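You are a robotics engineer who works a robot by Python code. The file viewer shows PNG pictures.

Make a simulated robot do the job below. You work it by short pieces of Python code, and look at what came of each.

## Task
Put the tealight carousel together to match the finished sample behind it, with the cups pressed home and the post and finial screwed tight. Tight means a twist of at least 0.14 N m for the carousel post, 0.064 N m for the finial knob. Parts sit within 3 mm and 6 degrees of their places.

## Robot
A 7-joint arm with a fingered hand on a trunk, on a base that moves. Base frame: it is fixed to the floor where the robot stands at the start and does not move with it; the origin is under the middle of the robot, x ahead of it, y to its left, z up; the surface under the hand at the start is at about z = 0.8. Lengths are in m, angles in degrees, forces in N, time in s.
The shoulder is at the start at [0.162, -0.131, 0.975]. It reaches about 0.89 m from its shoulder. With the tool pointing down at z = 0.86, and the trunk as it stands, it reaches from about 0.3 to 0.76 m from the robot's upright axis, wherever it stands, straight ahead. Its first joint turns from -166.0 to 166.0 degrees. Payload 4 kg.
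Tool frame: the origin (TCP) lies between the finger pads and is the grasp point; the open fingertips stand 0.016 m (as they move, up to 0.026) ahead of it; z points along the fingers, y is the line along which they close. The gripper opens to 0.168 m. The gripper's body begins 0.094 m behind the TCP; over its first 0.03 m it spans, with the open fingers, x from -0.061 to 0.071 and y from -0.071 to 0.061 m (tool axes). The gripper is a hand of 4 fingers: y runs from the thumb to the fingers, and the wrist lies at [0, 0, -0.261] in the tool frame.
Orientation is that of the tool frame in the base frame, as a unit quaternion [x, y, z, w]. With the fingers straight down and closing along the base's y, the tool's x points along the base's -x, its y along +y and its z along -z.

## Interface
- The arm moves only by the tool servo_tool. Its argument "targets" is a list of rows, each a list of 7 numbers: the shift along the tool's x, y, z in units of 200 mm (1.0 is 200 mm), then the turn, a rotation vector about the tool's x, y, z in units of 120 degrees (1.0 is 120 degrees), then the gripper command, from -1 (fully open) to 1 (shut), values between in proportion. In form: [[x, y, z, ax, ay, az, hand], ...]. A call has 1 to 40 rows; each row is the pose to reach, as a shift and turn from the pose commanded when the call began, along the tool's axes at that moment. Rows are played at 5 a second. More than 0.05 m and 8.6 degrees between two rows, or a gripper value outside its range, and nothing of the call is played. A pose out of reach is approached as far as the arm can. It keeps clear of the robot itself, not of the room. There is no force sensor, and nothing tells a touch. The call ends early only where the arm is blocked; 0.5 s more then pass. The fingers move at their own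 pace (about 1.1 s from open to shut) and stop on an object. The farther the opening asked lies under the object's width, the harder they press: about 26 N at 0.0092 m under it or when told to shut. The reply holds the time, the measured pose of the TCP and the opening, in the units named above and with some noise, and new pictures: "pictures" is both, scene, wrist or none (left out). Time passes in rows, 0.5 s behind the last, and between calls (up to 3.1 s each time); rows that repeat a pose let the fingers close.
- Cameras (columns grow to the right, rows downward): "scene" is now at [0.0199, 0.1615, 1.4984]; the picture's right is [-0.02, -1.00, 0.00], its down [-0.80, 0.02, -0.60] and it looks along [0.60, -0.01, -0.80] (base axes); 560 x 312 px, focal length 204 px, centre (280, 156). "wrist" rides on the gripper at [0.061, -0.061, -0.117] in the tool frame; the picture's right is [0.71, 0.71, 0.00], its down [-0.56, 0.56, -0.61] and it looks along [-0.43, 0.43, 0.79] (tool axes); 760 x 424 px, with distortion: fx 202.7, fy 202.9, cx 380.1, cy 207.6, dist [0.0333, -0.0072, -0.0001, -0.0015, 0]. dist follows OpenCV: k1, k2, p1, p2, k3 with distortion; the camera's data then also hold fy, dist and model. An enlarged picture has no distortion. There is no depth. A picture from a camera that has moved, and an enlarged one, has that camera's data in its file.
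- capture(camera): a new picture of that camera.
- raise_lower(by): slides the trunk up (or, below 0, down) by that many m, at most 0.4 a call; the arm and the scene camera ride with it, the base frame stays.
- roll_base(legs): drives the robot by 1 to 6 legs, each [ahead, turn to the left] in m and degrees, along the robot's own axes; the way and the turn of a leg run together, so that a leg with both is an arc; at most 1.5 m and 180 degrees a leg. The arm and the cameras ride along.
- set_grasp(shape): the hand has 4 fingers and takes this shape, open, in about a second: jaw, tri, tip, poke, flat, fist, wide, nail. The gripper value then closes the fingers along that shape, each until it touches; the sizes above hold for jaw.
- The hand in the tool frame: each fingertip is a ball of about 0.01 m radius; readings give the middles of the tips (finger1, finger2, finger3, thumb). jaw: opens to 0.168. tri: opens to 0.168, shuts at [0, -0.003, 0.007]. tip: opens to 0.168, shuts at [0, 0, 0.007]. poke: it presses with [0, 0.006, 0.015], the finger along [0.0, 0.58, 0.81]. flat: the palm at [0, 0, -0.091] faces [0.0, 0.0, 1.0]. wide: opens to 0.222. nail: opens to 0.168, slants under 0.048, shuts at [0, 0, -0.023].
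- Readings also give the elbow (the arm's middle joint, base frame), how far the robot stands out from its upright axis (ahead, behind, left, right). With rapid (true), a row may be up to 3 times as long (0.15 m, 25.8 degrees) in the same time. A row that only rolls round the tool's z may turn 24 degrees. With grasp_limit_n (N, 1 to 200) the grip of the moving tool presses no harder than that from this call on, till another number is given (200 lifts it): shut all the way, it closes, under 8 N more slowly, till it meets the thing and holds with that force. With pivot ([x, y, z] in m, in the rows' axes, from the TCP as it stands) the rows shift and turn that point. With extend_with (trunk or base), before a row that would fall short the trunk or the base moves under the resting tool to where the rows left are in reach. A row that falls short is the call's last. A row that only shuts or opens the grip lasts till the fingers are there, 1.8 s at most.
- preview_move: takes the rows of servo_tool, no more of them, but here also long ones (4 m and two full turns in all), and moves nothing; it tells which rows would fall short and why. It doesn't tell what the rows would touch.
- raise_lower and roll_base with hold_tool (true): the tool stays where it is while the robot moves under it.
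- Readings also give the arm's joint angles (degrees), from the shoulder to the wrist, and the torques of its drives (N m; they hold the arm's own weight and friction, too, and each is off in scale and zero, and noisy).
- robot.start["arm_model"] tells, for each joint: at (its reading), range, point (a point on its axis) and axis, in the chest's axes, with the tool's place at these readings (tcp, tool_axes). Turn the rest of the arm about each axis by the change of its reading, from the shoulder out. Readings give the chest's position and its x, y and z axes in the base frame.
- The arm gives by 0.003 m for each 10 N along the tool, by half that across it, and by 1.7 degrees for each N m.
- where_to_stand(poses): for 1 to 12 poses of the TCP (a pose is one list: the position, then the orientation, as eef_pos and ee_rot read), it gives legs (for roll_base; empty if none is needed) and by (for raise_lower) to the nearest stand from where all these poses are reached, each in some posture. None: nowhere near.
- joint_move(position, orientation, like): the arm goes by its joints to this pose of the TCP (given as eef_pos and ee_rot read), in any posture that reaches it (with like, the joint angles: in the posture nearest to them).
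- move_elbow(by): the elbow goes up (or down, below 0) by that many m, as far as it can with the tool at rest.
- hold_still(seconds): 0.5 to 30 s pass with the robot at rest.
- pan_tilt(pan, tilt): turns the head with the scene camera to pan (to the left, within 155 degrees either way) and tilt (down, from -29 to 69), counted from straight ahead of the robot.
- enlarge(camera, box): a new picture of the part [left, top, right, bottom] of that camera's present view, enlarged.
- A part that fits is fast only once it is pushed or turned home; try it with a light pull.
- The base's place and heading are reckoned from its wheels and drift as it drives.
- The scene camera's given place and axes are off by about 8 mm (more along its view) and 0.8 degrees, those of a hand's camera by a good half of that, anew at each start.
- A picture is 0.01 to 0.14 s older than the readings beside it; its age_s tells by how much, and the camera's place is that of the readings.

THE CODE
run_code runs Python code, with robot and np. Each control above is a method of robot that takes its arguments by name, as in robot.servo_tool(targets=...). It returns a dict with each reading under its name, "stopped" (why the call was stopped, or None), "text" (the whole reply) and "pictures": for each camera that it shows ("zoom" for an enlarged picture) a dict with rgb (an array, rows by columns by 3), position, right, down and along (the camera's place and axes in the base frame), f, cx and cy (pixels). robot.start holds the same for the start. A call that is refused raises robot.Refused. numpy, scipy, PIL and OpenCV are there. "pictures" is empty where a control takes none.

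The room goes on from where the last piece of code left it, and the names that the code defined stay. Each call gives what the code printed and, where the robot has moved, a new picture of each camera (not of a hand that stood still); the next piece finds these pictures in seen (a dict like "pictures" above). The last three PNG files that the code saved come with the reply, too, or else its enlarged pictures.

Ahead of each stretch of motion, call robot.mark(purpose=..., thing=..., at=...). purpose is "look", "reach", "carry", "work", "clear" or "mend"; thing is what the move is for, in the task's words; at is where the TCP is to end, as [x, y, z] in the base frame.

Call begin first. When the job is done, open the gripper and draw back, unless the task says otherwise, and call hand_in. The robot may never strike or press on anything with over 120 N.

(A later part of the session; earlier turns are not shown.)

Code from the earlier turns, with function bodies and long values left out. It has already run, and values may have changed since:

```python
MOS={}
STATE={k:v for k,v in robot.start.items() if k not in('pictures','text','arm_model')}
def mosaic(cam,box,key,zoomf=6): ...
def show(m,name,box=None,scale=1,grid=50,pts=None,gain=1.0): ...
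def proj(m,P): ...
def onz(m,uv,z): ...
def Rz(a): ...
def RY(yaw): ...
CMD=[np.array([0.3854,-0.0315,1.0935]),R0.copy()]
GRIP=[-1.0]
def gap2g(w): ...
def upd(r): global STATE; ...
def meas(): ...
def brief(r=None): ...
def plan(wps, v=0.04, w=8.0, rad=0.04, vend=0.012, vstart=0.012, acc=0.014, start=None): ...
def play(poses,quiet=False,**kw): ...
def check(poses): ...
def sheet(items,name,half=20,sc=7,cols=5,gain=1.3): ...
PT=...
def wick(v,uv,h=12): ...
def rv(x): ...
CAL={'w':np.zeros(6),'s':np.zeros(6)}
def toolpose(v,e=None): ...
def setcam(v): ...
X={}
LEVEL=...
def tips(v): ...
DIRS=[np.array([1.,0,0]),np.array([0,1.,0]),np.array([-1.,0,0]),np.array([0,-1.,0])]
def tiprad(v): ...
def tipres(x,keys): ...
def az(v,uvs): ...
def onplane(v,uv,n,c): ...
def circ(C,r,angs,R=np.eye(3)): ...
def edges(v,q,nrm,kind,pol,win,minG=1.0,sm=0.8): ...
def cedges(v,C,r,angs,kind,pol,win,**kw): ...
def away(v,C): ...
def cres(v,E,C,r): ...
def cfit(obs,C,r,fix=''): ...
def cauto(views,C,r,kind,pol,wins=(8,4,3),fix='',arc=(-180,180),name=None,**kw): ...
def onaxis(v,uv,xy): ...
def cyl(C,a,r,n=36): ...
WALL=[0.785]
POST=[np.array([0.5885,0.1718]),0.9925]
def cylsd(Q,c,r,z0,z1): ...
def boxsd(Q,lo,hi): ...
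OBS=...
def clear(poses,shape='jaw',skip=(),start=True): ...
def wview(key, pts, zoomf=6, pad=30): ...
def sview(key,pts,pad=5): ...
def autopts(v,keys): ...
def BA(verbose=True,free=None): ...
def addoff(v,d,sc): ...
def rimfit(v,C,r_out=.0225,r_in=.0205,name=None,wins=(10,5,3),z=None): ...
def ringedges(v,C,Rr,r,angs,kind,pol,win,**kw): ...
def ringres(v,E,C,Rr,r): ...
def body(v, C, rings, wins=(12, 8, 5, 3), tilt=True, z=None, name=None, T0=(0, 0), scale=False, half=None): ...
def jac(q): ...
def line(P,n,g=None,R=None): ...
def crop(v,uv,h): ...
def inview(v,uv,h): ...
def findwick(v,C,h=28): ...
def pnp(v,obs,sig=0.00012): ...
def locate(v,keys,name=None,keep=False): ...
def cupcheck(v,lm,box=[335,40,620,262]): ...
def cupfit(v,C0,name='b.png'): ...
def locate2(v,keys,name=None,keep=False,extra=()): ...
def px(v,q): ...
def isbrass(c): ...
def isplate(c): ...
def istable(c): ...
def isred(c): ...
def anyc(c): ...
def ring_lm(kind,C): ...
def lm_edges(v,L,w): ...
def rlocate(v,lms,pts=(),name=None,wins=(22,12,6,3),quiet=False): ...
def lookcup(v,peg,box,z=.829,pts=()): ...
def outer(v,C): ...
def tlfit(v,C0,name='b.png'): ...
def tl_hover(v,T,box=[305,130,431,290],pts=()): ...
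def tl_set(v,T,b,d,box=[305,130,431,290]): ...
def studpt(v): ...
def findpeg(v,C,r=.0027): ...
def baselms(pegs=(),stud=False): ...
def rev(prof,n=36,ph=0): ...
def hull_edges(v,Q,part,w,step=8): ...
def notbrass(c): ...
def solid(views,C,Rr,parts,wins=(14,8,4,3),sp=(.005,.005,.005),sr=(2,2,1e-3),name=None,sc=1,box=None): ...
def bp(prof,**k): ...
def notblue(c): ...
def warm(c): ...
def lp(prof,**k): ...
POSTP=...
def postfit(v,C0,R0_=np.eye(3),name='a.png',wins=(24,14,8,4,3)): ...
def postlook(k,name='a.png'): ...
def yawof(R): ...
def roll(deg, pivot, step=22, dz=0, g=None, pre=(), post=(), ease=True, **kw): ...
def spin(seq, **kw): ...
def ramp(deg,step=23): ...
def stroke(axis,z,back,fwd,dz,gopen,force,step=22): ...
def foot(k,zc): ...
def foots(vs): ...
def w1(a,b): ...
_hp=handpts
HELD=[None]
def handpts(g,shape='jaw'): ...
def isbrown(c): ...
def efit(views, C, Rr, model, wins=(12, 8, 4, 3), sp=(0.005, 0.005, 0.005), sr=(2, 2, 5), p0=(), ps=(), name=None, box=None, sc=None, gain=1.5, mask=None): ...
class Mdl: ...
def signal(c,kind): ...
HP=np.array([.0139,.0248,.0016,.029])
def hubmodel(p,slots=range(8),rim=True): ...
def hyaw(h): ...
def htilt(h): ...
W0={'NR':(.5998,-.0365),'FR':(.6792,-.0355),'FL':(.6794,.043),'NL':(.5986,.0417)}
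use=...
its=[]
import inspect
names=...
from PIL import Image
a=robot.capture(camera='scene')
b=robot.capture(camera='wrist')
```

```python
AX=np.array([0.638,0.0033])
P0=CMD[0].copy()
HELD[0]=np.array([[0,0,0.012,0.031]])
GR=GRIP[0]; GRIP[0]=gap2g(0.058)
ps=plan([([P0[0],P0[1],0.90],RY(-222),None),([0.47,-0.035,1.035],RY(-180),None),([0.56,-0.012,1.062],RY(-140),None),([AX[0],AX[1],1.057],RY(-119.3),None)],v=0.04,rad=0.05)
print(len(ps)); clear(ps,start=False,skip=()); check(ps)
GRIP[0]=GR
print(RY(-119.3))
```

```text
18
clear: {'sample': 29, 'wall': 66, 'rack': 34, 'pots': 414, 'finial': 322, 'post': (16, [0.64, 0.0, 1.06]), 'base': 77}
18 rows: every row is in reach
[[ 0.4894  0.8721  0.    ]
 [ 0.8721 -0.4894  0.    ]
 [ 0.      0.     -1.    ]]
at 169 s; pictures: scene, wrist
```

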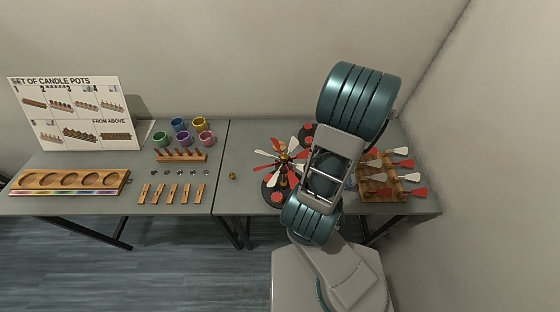

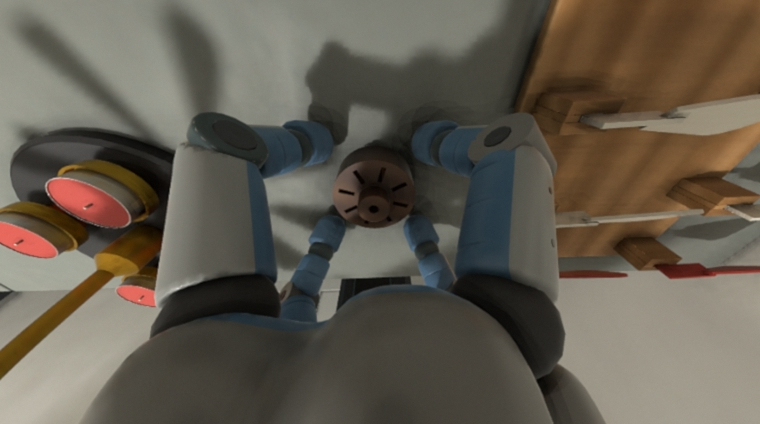

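```python
robot.mark(purpose='reach',thing='hub',at=[float(x) for x in CMD[0]])
play([(CMD[0],CMD[1],1.0)],grasp_limit_n=20)
gap=STATE['finger_gap']
print('gap',gap)
if 0.05<gap<0.062:
    robot.mark(purpose='carry',thing='hub',at=[AX[0],AX[1],1.057])
    P0=CMD[0].copy()
    ps=plan([([P0[0],P0[1],0.90],RY(-222),None),([0.47,-0.035,1.035],RY(-180),None),([0.56,-0.012,1.062],RY(-140),None),([AX[0],AX[1],1.057],RY(-119.3),None)],v=0.04,rad=0.05)
    play(ps)
```

```text
t 170.4 P [ 0.4235 -0.0377  0.8238] err mm [0.  0.1 1.3] rot err [ 0.2   0.16 -0.05] gap 0.0531 stopped None
  q [-35.5, 66.0, 10.1, 137.3, 0.0, 32.9, 107.5] tau [0.59, 0.1, -7.97, -3.87, -0.07, -0.03, -0.02] chest [-0.0001, -0.0008, 1.0539] base [0.0025, 0.0016, -0.2]
  tips [[0.035, 0.0, 0.0056], [0.0, 0.0349, 0.0066], [-0.0346, 0.0007, 0.0067], [0.0006, -0.0344, 0.0057]]
gap 0.0531
t 174.4 P [0.6382 0.004  1.0586] err mm [0.2 0.7 1.6] rot err [-0.02  0.26 -0.03] gap 0.0534 stopped None
  q [-15.9, 21.2, 23.1, 66.5, 1.7, 90.7, 22.2] tau [0.13, 0.24, -13.17, -6.14, 0.03, -0.04, -0.03] chest [0.0001, -0.0008, 1.0539] base [0.0025, 0.0016, -0.2]
  tips [[0.035, 0.0, 0.0056], [0.0, 0.0349, 0.0066], [-0.0346, 0.0007, 0.0067], [0.0006, -0.0344, 0.0057]]
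at 174 s; pictures: scene, wrist
```

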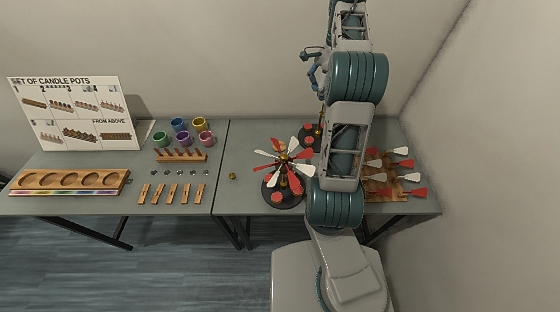

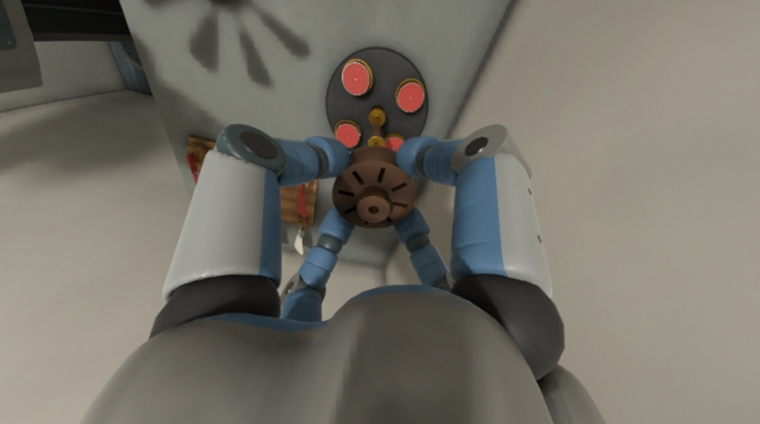

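```python
P,R=meas()
ST=np.array([0.6394,0.0031])
pts=[[ST[0]+a,ST[1]+b,0.812] for a in(-.09,.09) for b in(-.05,.09)]+[P+[a,b,0.012] for a in(-.032,.032) for b in(-.032,.032)]
m=wview('w49',pts); print(m['rgb'].shape)
show('w49','a.png',scale=min(1,1100/max(m['rgb'].shape[:2])),grid=100,gain=1.3)
s=sview('s49',[[ST[0],ST[1],0.82],[ST[0],ST[1],1.07]]); show('s49','b.png',scale=2,gain=1.3)
print([ {k:(v if k!='Q' else np.round([v[:,2].min(),v[:,2].max(),np.hypot(v[:,0],v[:,1]).max()],4)) for k,v in p.items() if not callable(v)} for p in POSTP])
```

```text
(1416, 873, 3)
[{'Q': array([0.    , 0.036 , 0.0126]), 'kind': 'B', 'pol': 0, 'd': 4}, {'Q': array([0.036, 0.132, 0.005]), 'kind': 'B', 'pol': 0, 'd': 4}, {'Q': array([0.132, 0.14 , 0.009]), 'kind': 'B', 'pol': 0, 'd': 4, 'step': 4}, {'Q': array([0.14 , 0.186, 0.003]), 'kind': 'B', 'pol': 0, 'd': 4, 'step': 5}]
at 174 s; pictures: a.png, b.png
```

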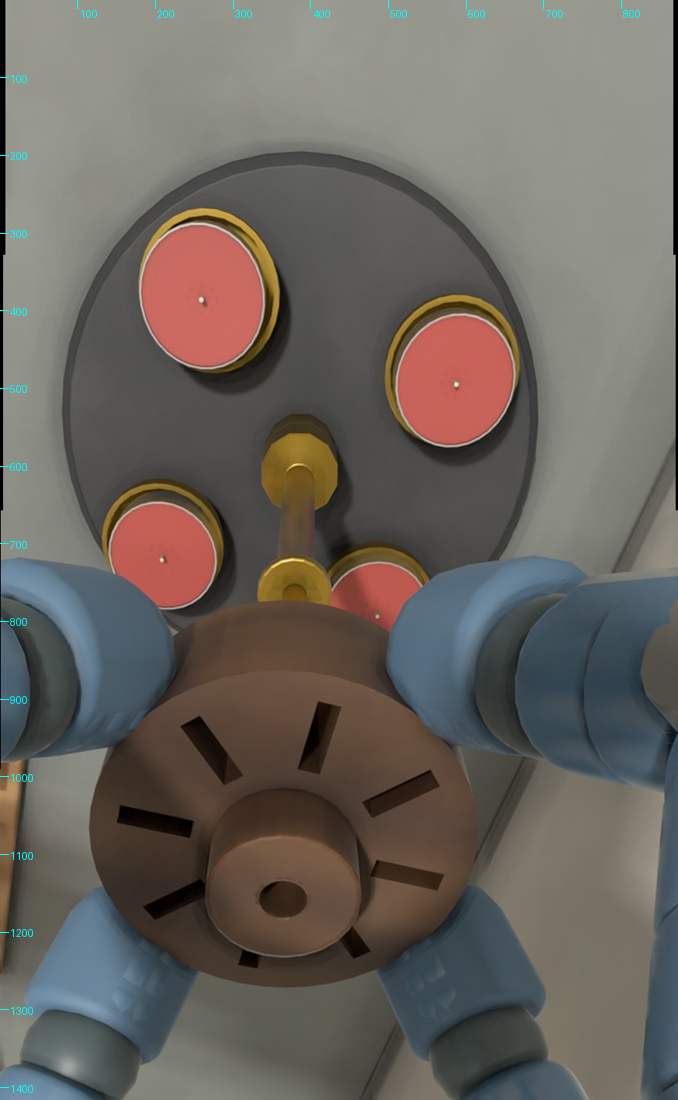

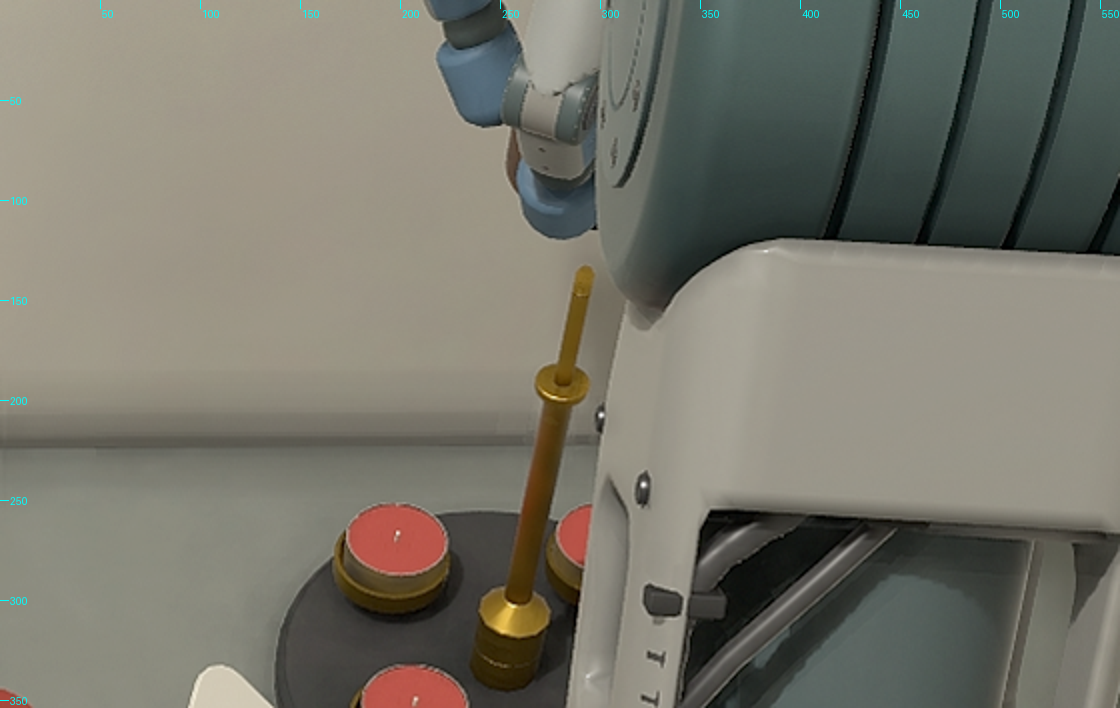

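```python
rlocate('w49',baselms(),pts=('wick_NR','wick_FR','wick_FL'),name='a.png')
Pt,Rt=toolpose('w49'); print('tool',Pt,'reading',toolpose('w49',np.zeros(6))[0])
h=efit(['w49'],Pt+[0,0,0.0],Rz(0),hubmodel,wins=(20,12,8,4,3),name='b.png')
print('hub',h['C'],'yaw',hyaw(h),'tilt',htilt(h),h['n'],h['inl'],h['res'],h['sd'])
print('hub in tool',Rt.T@(h['C']-Pt))
HT49=(Rt.T@(h['C']-Pt),Rt.T@h['R'])
po=solid(['w49'],[ST[0],ST[1],0.812],np.eye(3),POSTP[:3],sp=(.003,.003,.0002),sr=(.5,.5,1e-3),name='c.png')
print(po['C'],po['rot'],po['det'],po['res'],po['sd'],'top',po['C']+po['R']@[0,0,.186],'collar',po['C']+po['R']@[0,0,.14])
for k in('wick_NL','wick_NR','wick_FR','wick_FL'):
    uv=findwick('w49',X[k]); print(k,onz('w49',uv,0.842) if uv is not None else None)
```

```text
w49 located [ 0.13  1.46 -0.68] [ 0.07 -0.01 -0.03] sd [0.21 0.21 0.29] ([(20, 0.6), (9, 0.7), (11, 0.8), (14, 0.7), (14, 2.1), (22, 1.5), (23, 0.8), (93, 1.3)], [2.2, 2.0, 3.3])
tool [0.6383 0.0055 1.0579] reading [0.6382 0.004  1.0586]
hub [0.6388 0.005  1.0591] yaw 0.40545761781625644 tilt [0.64 0.65] 177 172 0.17 [0.03 0.09 0.14 0.13 0.16 0.09]
hub in tool [-0.0001  0.0006 -0.0011]
[0.6396 0.0036 0.812 ] [ 0.18 -0.07  0.  ] [(42, 0.2), (15, -0.4), (20, -0.0)] 0.48 [0.11 0.14 0.2  0.07 0.07 0.  ] top [0.6394 0.0031 0.998 ] collar [0.6394 0.0032 0.952 ]
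wick_NL [0.598  0.0435 0.842 ]
wick_NR [ 0.6002 -0.0368  0.842 ]
wick_FR [ 0.6795 -0.0359  0.842 ]
wick_FL [0.6801 0.0428 0.842 ]
at 174 s; pictures: a.png, b.png, c.png
```

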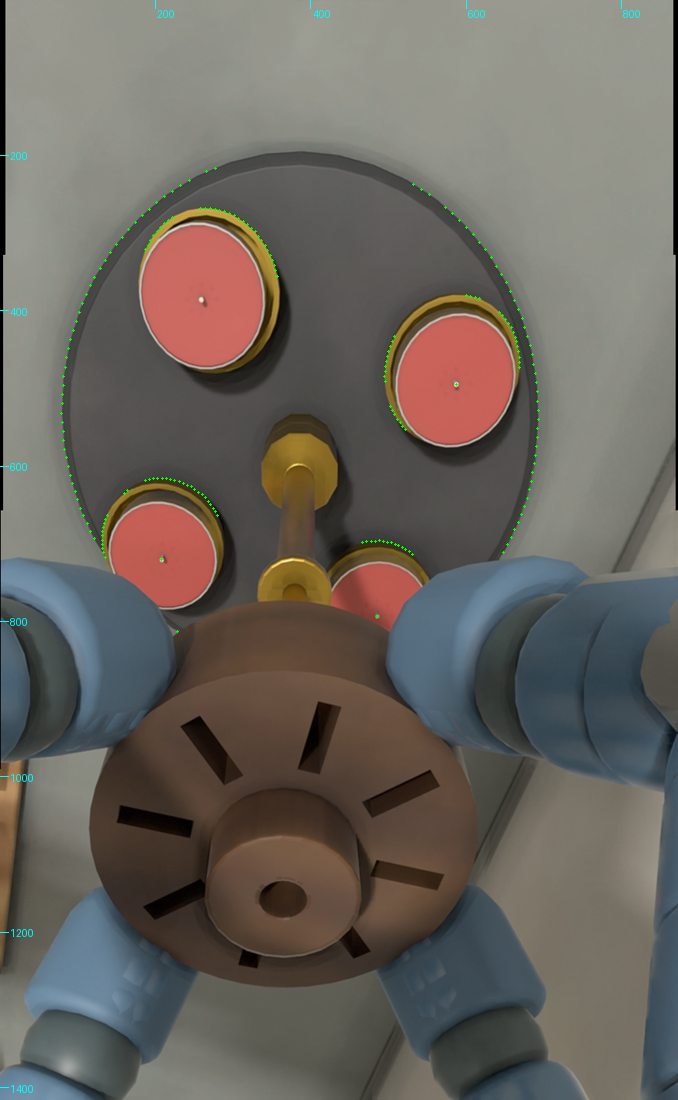

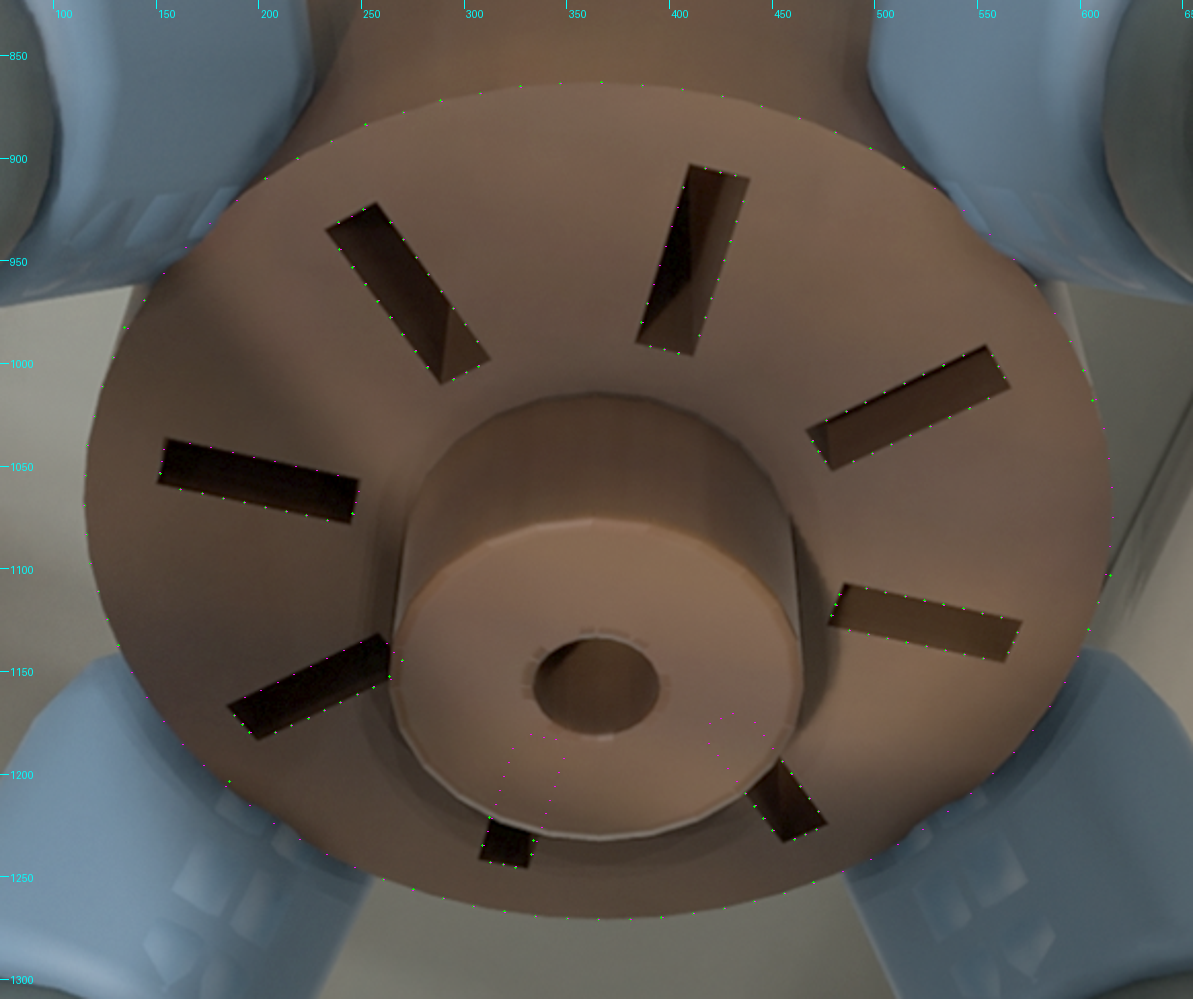

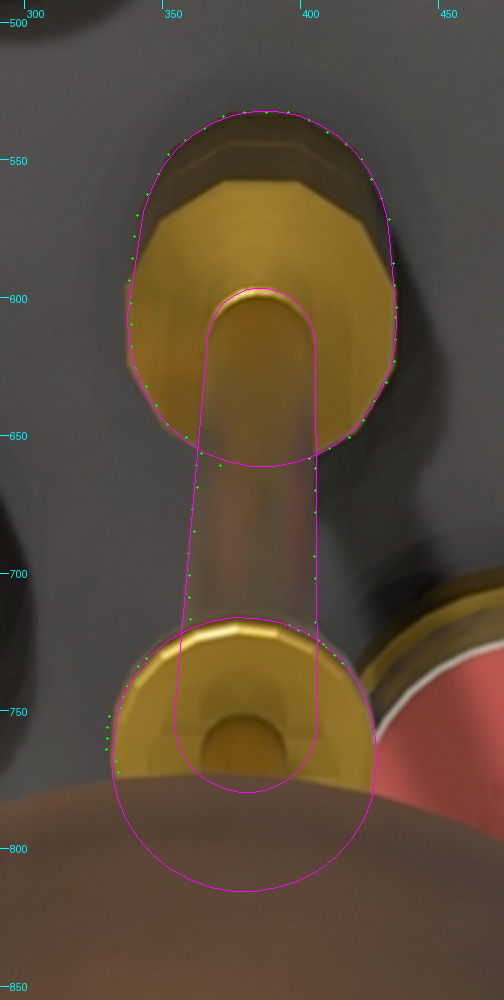

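```python
def hubmodel2(p):
    ri,ro,hw,Rd=HP; rb,hb,rh=p if len(p) else HB
    M=Mdl();k=dict(kind='log',pol=1,ins=notblue,out=isbrown,d=3,minG=2.5)
    for i in range(8):
        R_=Rz(45*i);u=R_[:,0];w=R_[:,1]
        for sg in(1,-1): M.seg(ri*u+sg*hw*w,ro*u+sg*hw*w,sg*w,8,wmax=12,**k)
        M.seg(ro*u-hw*w,ro*u+hw*w,u,3,m=.25,**k);M.seg(ri*u-hw*w,ri*u+hw*w,-u,3,m=.25,**k)
    M.ring(0,Rd,np.arange(0,360,4.),kind='log',pol=0,ins=isbrown,out=notblue,d=4,minG=1.5)
    M.ring(hb,rh,np.arange(0,360,10.),kind='log',pol=1,ins=notblue,out=notblue,d=3,minG=1.5)
    M.ring(hb,rb,np.arange(0,360,6.),kind='log',pol=-1,ins=notblue,out=notblue,d=3,minG=1.5)
    return M.out()
h2=efit(['w49'],h['C'],h['R'],hubmodel2,wins=(6,4,3),p0=(0.011,0.012,0.0034),ps=(.001,.001,.001),name='b.png')
print('hub',h2['C'],'yaw',hyaw(h2),'tilt',htilt(h2),h2['p']*1000,h2['n'],h2['inl'],h2['res'],h2['sd'])
HB=np.array([h2['p'][0],0.012,h2['p'][2]])
h3=efit(['w49'],h['C'],h['R'],hubmodel2,wins=(6,4,3))
print('hub',h3['C'],'yaw',hyaw(h3),'tilt',htilt(h3),h3['n'],h3['inl'],h3['res'],h3['sd'])
```

```text
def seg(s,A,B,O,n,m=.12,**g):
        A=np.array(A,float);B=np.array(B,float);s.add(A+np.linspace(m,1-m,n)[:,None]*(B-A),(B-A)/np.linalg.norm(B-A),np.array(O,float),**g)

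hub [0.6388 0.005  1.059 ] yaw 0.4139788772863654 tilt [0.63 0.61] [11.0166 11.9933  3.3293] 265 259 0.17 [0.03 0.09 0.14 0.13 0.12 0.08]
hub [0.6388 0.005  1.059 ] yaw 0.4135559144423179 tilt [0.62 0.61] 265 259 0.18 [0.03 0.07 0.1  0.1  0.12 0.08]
at 174 s; pictures: b.png
```

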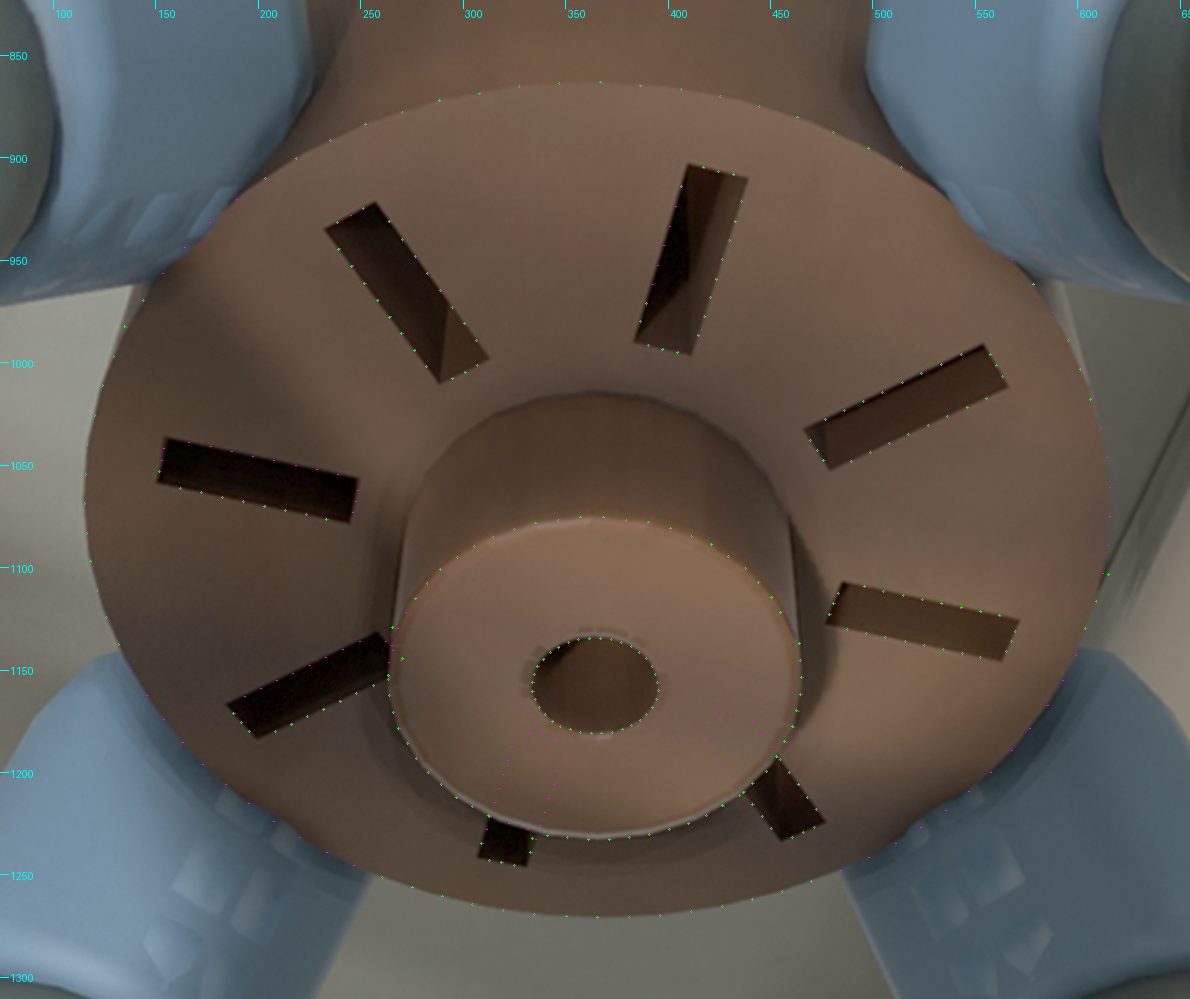

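```python
robot.mark(purpose='carry',thing='hub',at=[0.6384,0.0013,0.975])
Rn=rv(np.radians([-0.55,-0.5,-0.4]))@CMD[1]
play(plan([([CMD[0][0]+0.0004,CMD[0][1]-0.0019,1.0235],Rn,None)],v=0.012,vend=0.005))
P,R=meas()
pts=[[ST[0]+a,ST[1]+b,0.812] for a in(-.09,.09) for b in(-.03,.09)]+[P+[a,b,0.012] for a in(-.032,.032) for b in(-.032,.032)]
m=wview('w50',pts)
rlocate('w50',baselms(),pts=('wick_NR','wick_FR','wick_FL'),name='a.png')
Pt,Rt=toolpose('w50'); print('tool',Pt,'reading',toolpose('w50',np.zeros(6))[0])
h=efit(['w50'],Pt+Rt@HT49[0],Rt@HT49[1],hubmodel2,wins=(8,4,3))
print('hub',h['C'],'bottom',h['C']-0.024*h['R'][:,2],'yaw',hyaw(h),'tilt',htilt(h),h['n'],h['inl'],h['res'])
po=solid(['w50'],[ST[0],ST[1],0.812],np.eye(3),POSTP[:3],sp=(.003,.003,.0002),sr=(.2,.2,1e-3),name='c.png')
print(po['C'],po['rot'],po['det'],po['res'],po['sd'],'top',po['C']+po['R']@[0,0,.186],'collar',po['C']+po['R']@[0,0,.14])
s=sview('s50',[[ST[0],ST[1],0.92],[ST[0],ST[1],1.05]]); show('s50','b.png',scale=2,gain=1.3)
```

```text
t 175.4 P [0.6387 0.0021 1.0231] err mm [ 0.3  0.7 -0.4] rot err [ 0.06  0.21 -0.14] gap 0.0532 stopped None
  q [-20.0, 26.3, 23.2, 73.6, 3.9, 82.9, 19.5] tau [0.08, -0.24, -13.08, -6.01, 0.04, -0.05, -0.06] chest [0.0, -0.0009, 1.0548] base [0.0025, 0.0016, -0.2]
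  tips [[0.035, 0.0, 0.0056], [0.0, 0.0349, 0.0066], [-0.0346, 0.0007, 0.0067], [0.0006, -0.0344, 0.0057]]
w50 located [ 0.33  1.28 -0.33] [ 0.06 -0.03 -0.01] sd [0.19 0.19 0.26] ([(20, 0.5), (11, 0.3), (7, 0.5), (15, 0.9), (5, 2.3), (20, 1.7), (19, 0.3), (83, 1.3)], [2.9, 3.9])
tool [0.639  0.0034 1.0228] reading [0.6387 0.0021 1.0231]
hub [0.6395 0.003  1.0239] bottom [0.6394 0.003  0.9999] yaw -0.07891146952768009 tilt [0.12 0.08] 272 268 0.19
[0.6397 0.0037 0.812 ] [-0.1  -0.11 -0.  ] [(45, 0.3), (23, -0.8), (7, 1.0)] 0.73 [0.09 0.13 0.2  0.09 0.13 0.  ] top [0.6393 0.0041 0.998 ] collar [0.6394 0.004  0.952 ]
at 175 s; pictures: scene, wrist, a.png, c.png, b.png
```

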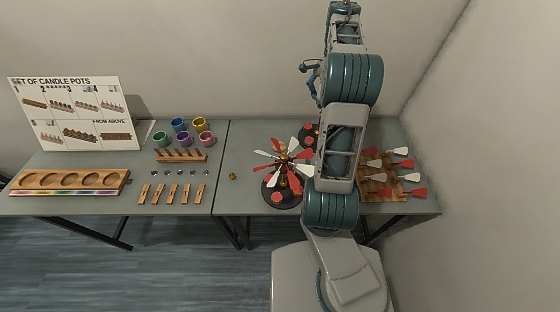

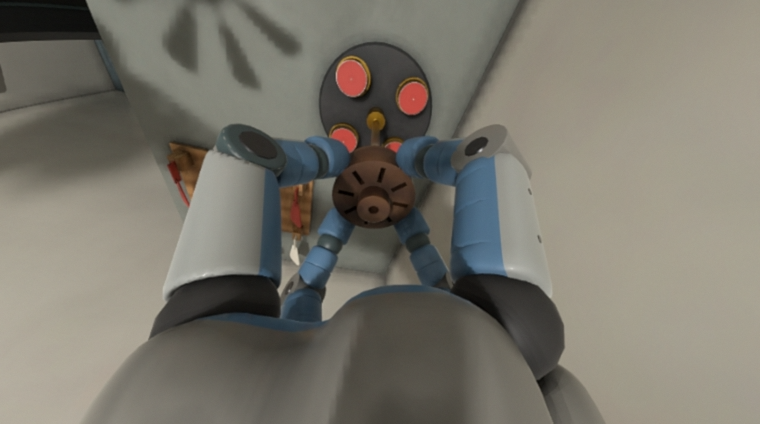

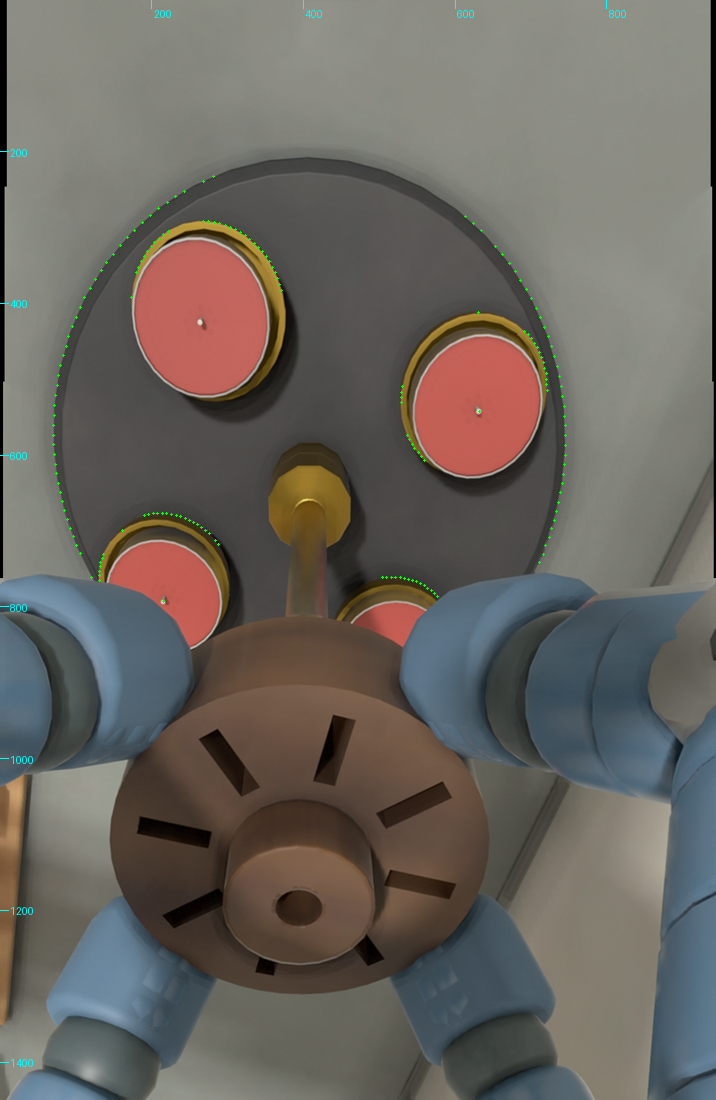

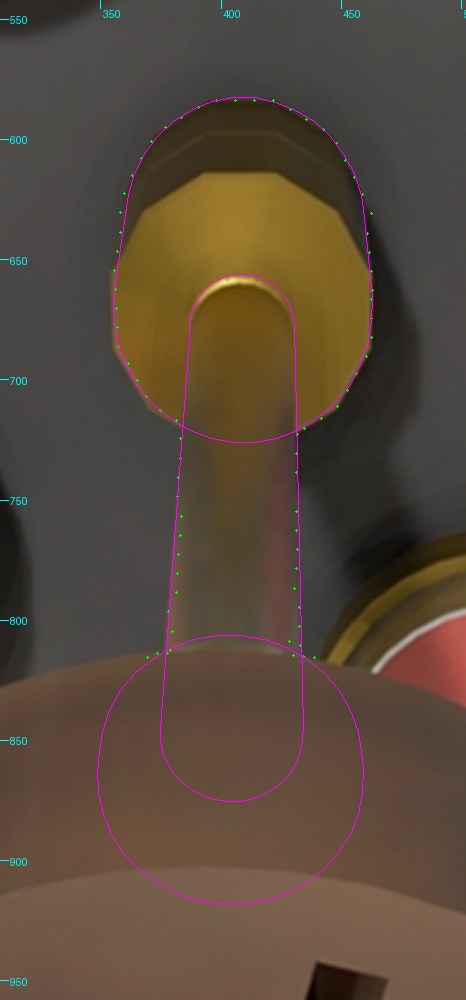

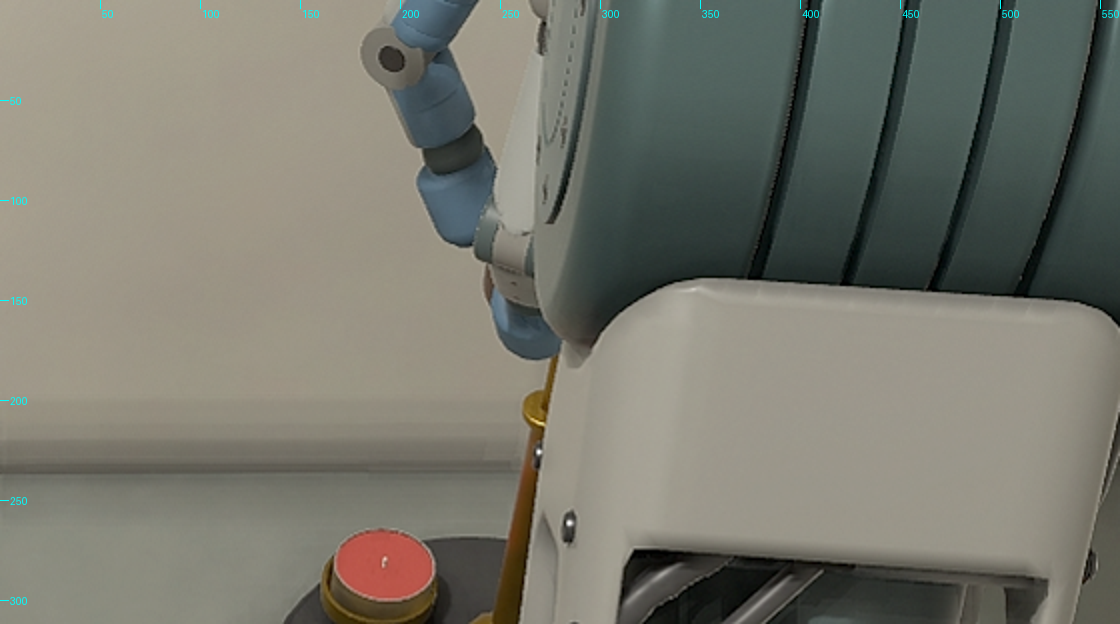

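```python
x0,y0=CMD[0][0]-0.0001,CMD[0][1]+0.0002
play(line([x0,y0,1.0135],4))
P,R=meas()
if P[2]-CMD[0][2]<0.0025:
    play(plan([([x0,y0,0.9735],None,None)],v=0.010,vend=0.003,vstart=0.006))
```

```text
t 176.7 P [0.6383 0.0009 1.0135] err mm [ 0.  -0.7  0. ] rot err [-0.04  0.15 -0.14] gap 0.0532 stopped None
  q [-20.4, 27.0, 23.1, 75.6, 3.2, 80.9, 20.0] tau [0.34, -0.04, -12.77, -6.14, 0.06, 0.06, -0.06] chest [0.0, -0.0008, 1.0548] base [0.0025, 0.0016, -0.2]
  tips [[0.035, 0.0, 0.0056], [0.0, 0.0349, 0.0066], [-0.0346, 0.0007, 0.0067], [0.0006, -0.0344, 0.0057]]
t 178.3 P [0.638  0.0016 0.9752] err mm [-0.3  0.   1.7] rot err [ 0.17  0.01 -0.04] gap 0.0532 stopped None
  q [-21.5, 28.9, 24.1, 81.9, 1.6, 73.4, 20.8] tau [1.82, 1.06, -11.51, -4.63, 0.26, 0.61, 0.03] chest [0.0, -0.0006, 1.0549] base [0.0025, 0.0016, -0.2]
  tips [[0.035, 0.0, 0.0056], [0.0, 0.0349, 0.0066], [-0.0346, 0.0007, 0.0067], [0.0006, -0.0344, 0.0057]]
at 178 s; pictures: scene, wrist
```

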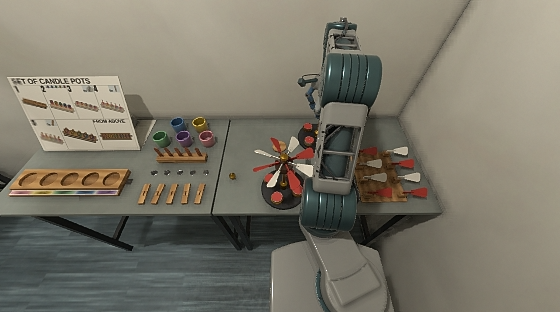

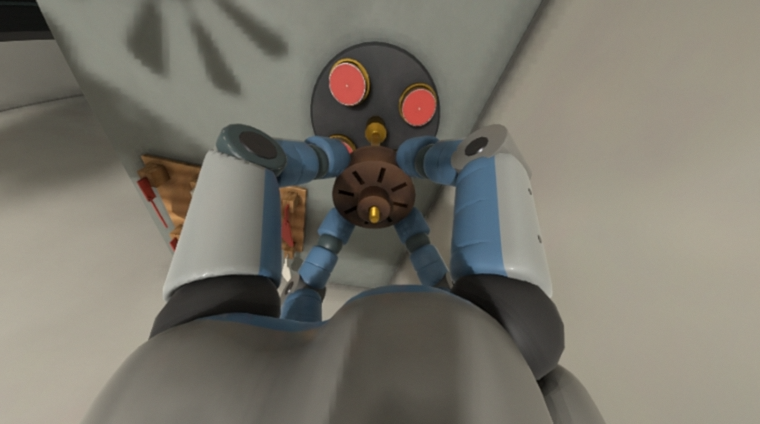

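```python
P,R=meas()
pts=[[ST[0]+a,ST[1]+b,0.812] for a in(-.09,.09) for b in(-.0,.09)]+[P+[a,b,0.02] for a in(-.032,.032) for b in(-.032,.032)]
m=wview('w51',pts)
rlocate('w51',baselms(),pts=('wick_FL',),name='a.png')
Pt,Rt=toolpose('w51'); print('tool',Pt,'reading',toolpose('w51',np.zeros(6))[0])
h=efit(['w51'],Pt+Rt@HT49[0],Rt@HT49[1],hubmodel2,wins=(8,4,3),name='b.png')
print('hub',h['C'],'bottom',h['C']-0.024*h['R'][:,2],'yaw',hyaw(h),'tilt',htilt(h),h['n'],h['inl'],h['res'])
print('in tool',Rt.T@(h['C']-Pt))
print(proj('w51',[h['C']+h['R'][:,2]*t for t in(.012,.014,.022)]))
```

```text
w51 located [ 0.32  1.74 -0.89] [ 0.02 -0.01  0.  ] sd [0.16 0.16 0.24] ([(20, 0.6), (9, 0.9), (5, 0.2), (19, 0.9), (8, 1.9), (21, 0.3), (68, 1.4)], [4.3])
tool [0.6383 0.0033 0.9743] reading [0.638  0.0016 0.9752]
hub [0.6388 0.003  0.9756] bottom [0.6388 0.0031 0.9516] yaw 0.08091524022180155 tilt [ 0.11 -0.04] 262 255 0.22
in tool [-0.      0.0006 -0.0012]
[[ 442.7829 1231.158 ]
 [ 442.5462 1242.8935]
 [ 441.5399 1292.7784]]
at 178 s; pictures: a.png, b.png
```

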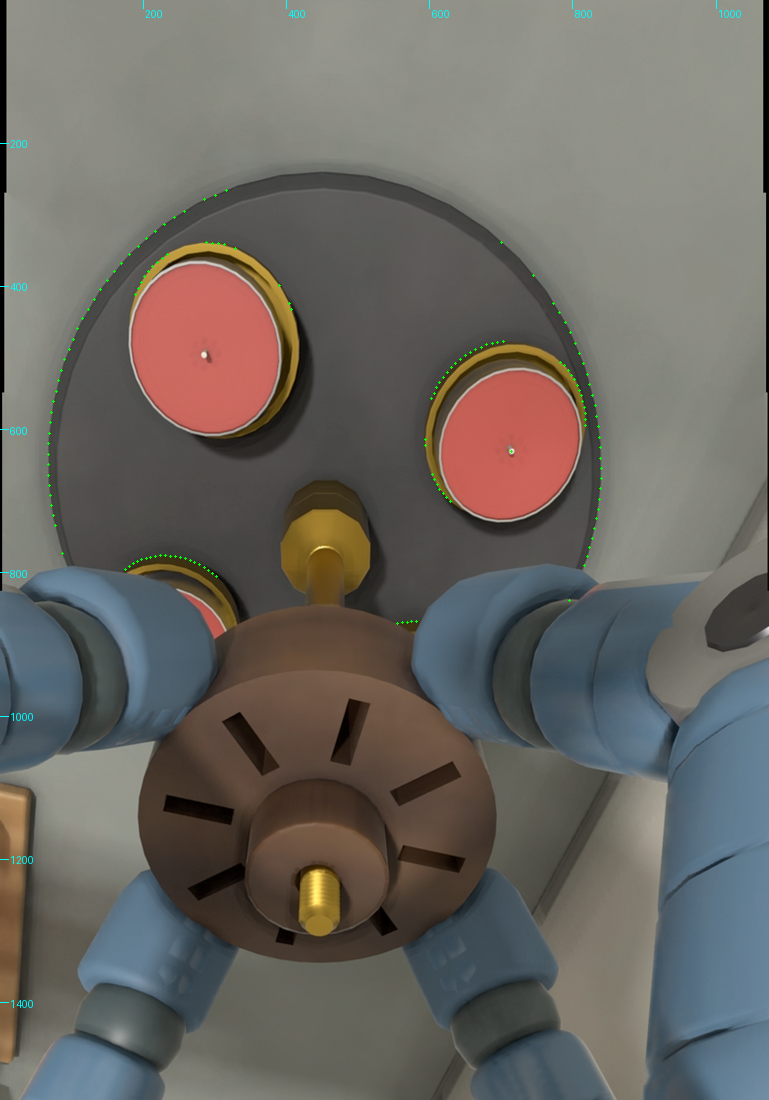

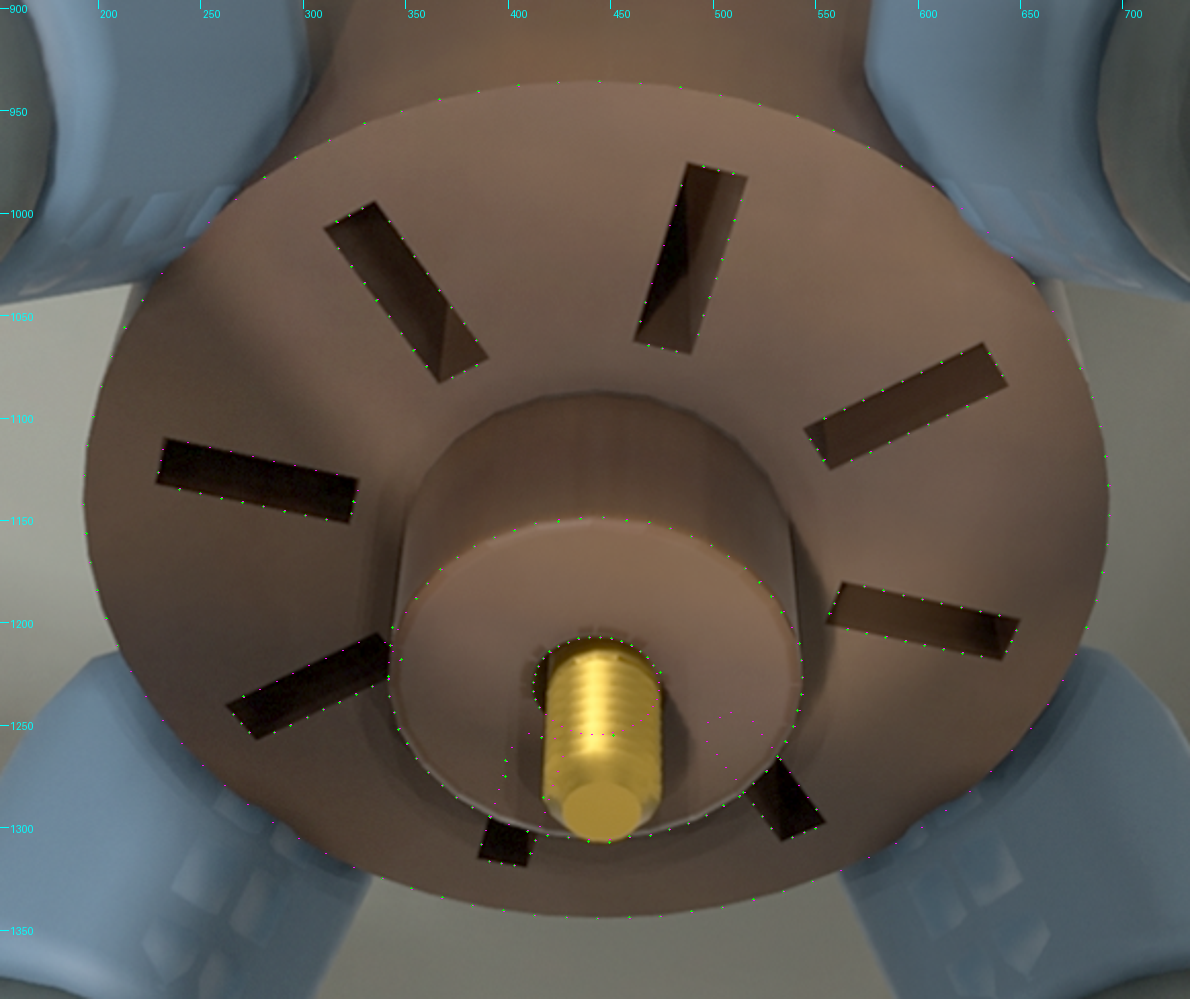

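```python
HELD[0]=None
robot.mark(purpose='clear',thing='hub',at=[float(x) for x in CMD[0]])
r=upd(robot.set_grasp(shape='tip')); GRIP[0]=-1.0
print(r['text'])
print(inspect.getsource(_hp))
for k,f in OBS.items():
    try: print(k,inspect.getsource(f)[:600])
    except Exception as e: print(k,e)
```

```text
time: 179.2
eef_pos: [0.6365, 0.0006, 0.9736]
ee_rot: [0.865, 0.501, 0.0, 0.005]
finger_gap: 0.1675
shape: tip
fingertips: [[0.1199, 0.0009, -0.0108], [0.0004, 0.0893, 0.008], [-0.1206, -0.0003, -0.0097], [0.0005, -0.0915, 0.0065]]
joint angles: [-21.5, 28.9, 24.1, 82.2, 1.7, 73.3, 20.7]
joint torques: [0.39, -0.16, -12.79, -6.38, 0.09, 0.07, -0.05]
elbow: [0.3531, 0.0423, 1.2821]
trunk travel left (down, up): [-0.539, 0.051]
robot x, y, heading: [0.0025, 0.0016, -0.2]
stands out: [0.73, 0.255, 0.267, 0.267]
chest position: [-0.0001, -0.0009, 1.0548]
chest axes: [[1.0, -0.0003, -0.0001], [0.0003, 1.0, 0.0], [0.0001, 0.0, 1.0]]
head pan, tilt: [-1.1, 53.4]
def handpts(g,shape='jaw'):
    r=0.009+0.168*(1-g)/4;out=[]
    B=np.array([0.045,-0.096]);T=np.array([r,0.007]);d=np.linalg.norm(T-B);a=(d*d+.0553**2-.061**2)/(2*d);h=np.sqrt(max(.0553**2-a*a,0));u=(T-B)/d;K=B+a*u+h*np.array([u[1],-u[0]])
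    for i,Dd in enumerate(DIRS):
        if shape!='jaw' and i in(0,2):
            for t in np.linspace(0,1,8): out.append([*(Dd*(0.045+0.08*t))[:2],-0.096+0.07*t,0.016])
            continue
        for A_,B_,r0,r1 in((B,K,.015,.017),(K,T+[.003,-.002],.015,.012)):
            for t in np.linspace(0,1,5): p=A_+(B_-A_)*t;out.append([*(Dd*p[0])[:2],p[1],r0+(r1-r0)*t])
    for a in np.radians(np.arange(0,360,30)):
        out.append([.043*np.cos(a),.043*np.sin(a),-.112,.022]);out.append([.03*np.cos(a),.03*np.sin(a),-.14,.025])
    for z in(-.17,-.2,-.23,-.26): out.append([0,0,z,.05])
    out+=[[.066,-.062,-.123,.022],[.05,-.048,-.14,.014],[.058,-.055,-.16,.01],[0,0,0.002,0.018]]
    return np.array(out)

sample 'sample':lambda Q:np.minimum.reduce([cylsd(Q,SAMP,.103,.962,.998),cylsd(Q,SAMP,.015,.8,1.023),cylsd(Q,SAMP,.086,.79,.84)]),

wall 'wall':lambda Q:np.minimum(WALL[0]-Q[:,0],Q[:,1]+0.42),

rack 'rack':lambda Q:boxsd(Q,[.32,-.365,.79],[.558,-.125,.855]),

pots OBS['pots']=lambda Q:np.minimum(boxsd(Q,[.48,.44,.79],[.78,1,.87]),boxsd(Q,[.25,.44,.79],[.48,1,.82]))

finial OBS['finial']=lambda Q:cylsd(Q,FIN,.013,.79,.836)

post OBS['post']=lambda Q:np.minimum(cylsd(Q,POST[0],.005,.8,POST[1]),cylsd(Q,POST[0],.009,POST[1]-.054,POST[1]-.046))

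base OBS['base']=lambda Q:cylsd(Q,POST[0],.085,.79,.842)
at 179 s; pictures: scene, wrist
```

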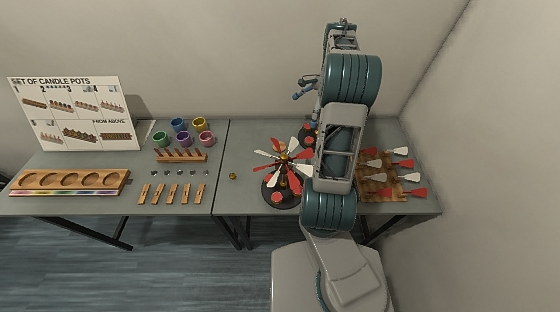

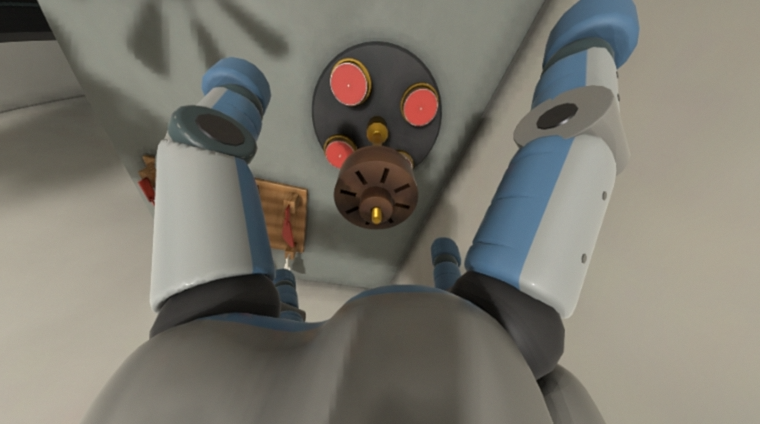

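```python
def handpts(g,shape='tip'):
    r=0.009+0.168*(1-g)/4;out=[]
    def fing(Dd,T):
        B=np.array([0.045,-0.096]);d=np.linalg.norm(T-B);a=min((d*d+.0553**2-.061**2)/(2*d),.0553);h=np.sqrt(max(.0553**2-a*a,0));u=(T-B)/d;K=B+a*u+h*np.array([u[1],-u[0]])
        for A_,B_,r0,r1 in((B,K,.015,.017),(K,T,.015,.011)):
            for t in np.linspace(0,1,6): p=A_+(B_-A_)*t;out.append([*(Dd*p[0])[:2],p[1],r0+(r1-r0)*t])
    for i,Dd in enumerate(DIRS):
        fing(Dd,np.array([0.124,-0.012]) if (shape=='tip' and i in(0,2)) else np.array([r,0.007]))
    for a in np.radians(np.arange(0,360,30)):
        out.append([.043*np.cos(a),.043*np.sin(a),-.112,.022]);out.append([.03*np.cos(a),.03*np.sin(a),-.14,.025])
    for z in(-.17,-.2,-.23,-.26): out.append([0,0,z,.05])
    out+=[[.066,-.062,-.123,.022],[.05,-.048,-.14,.014],[.058,-.055,-.16,.01]]
    H=np.array(out)
    return H if HELD[0] is None else np.vstack([H,HELD[0]])
OBS['hub']=lambda Q:np.minimum(cylsd(Q,ST,.029,.952,.976),cylsd(Q,ST,.011,.95,.988))
print(DIRS, POST, WALL)
P0=CMD[0].copy()
tgt=[0.5344-0.0003,-0.1437-0.016-0.0012,0.880]
ps=plan([([P0[0],P0[1]-0.004,1.04],RY(-113),-0.8),([0.56,-0.13,1.02],RY(-95),gap2g(0.06)),([tgt[0],tgt[1],0.95],RY(-90),gap2g(0.026)),(tgt,RY(-90),None)],v=0.04,rad=0.04)
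clear(ps,shape='tip'); check(ps)
```

```text
[array([1., 0., 0.]), array([0., 1., 0.]), array([-1.,  0.,  0.]), array([ 0., -1.,  0.])] [array([0.6393, 0.0031]), 0.998] [np.float64(0.780253288492983)]
clear: {'sample': 90, 'wall': 50, 'rack': (7, [0.53, -0.16, 0.88]), 'pots': 340, 'finial': 335, 'post': 44, 'base': 46, 'hub': 48}
12 rows: every row is in reach
at 179 s; pictures: scene, wrist
```

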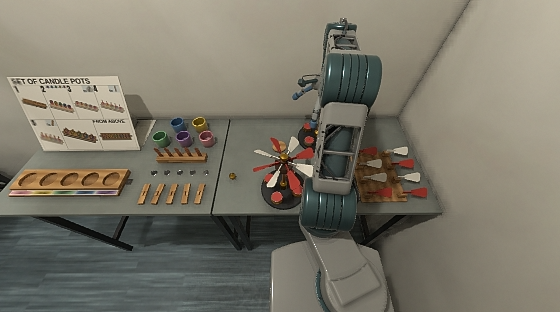

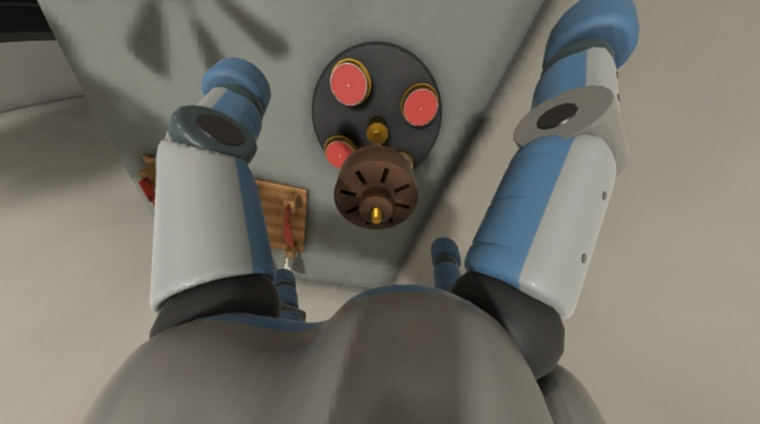

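```python
P,R=meas()
m=wview('w52',[np.array([ST[0]+a,ST[1]+b,0.98]) for a in(-.032,.032) for b in(-.032,.032)])
h=efit(['w52'],[ST[0],ST[1],0.976],Rz(0),hubmodel2,wins=(20,12,8,4,3))
print('hub',h['C'],'yaw',hyaw(h),'tilt',htilt(h),h['n'],h['inl'],h['res'])
m=wview('w52b',[[0.55,-0.42,0.8],[0.78,-0.42,0.8],[0.5,-0.2,0.8],[0.7,-0.44,0.83]])
robot.mark(purpose='reach',thing='red blade',at=[tgt[0],tgt[1],0.848])
play(ps)
```

```text
hub [0.6383 0.0013 0.9764] yaw 2.510458949524079 tilt [-0.09 -0.05] 209 200 0.27
t 182.1 P [ 0.5331 -0.1613  0.8801] err mm [-1.  -0.4  0.1] rot err [-0.08  0.08 -0.16] gap 0.0287 stopped None
  q [-6.1, 36.0, 17.2, 111.9, 0.2, 50.9, -29.9] tau [0.15, 0.15, -10.34, -4.83, -0.05, -0.02, 0.0] chest [-0.0001, -0.0008, 1.0548] base [0.0025, 0.0016, -0.2]
  tips [[0.1218, -0.0006, -0.0112], [0.0007, 0.0177, 0.0047], [-0.1206, -0.0003, -0.0097], [-0.0002, -0.0194, 0.0045]]
at 182 s; pictures: scene, wrist, 724_zoom.png, 725_zoom.png, 726_zoom.png
```

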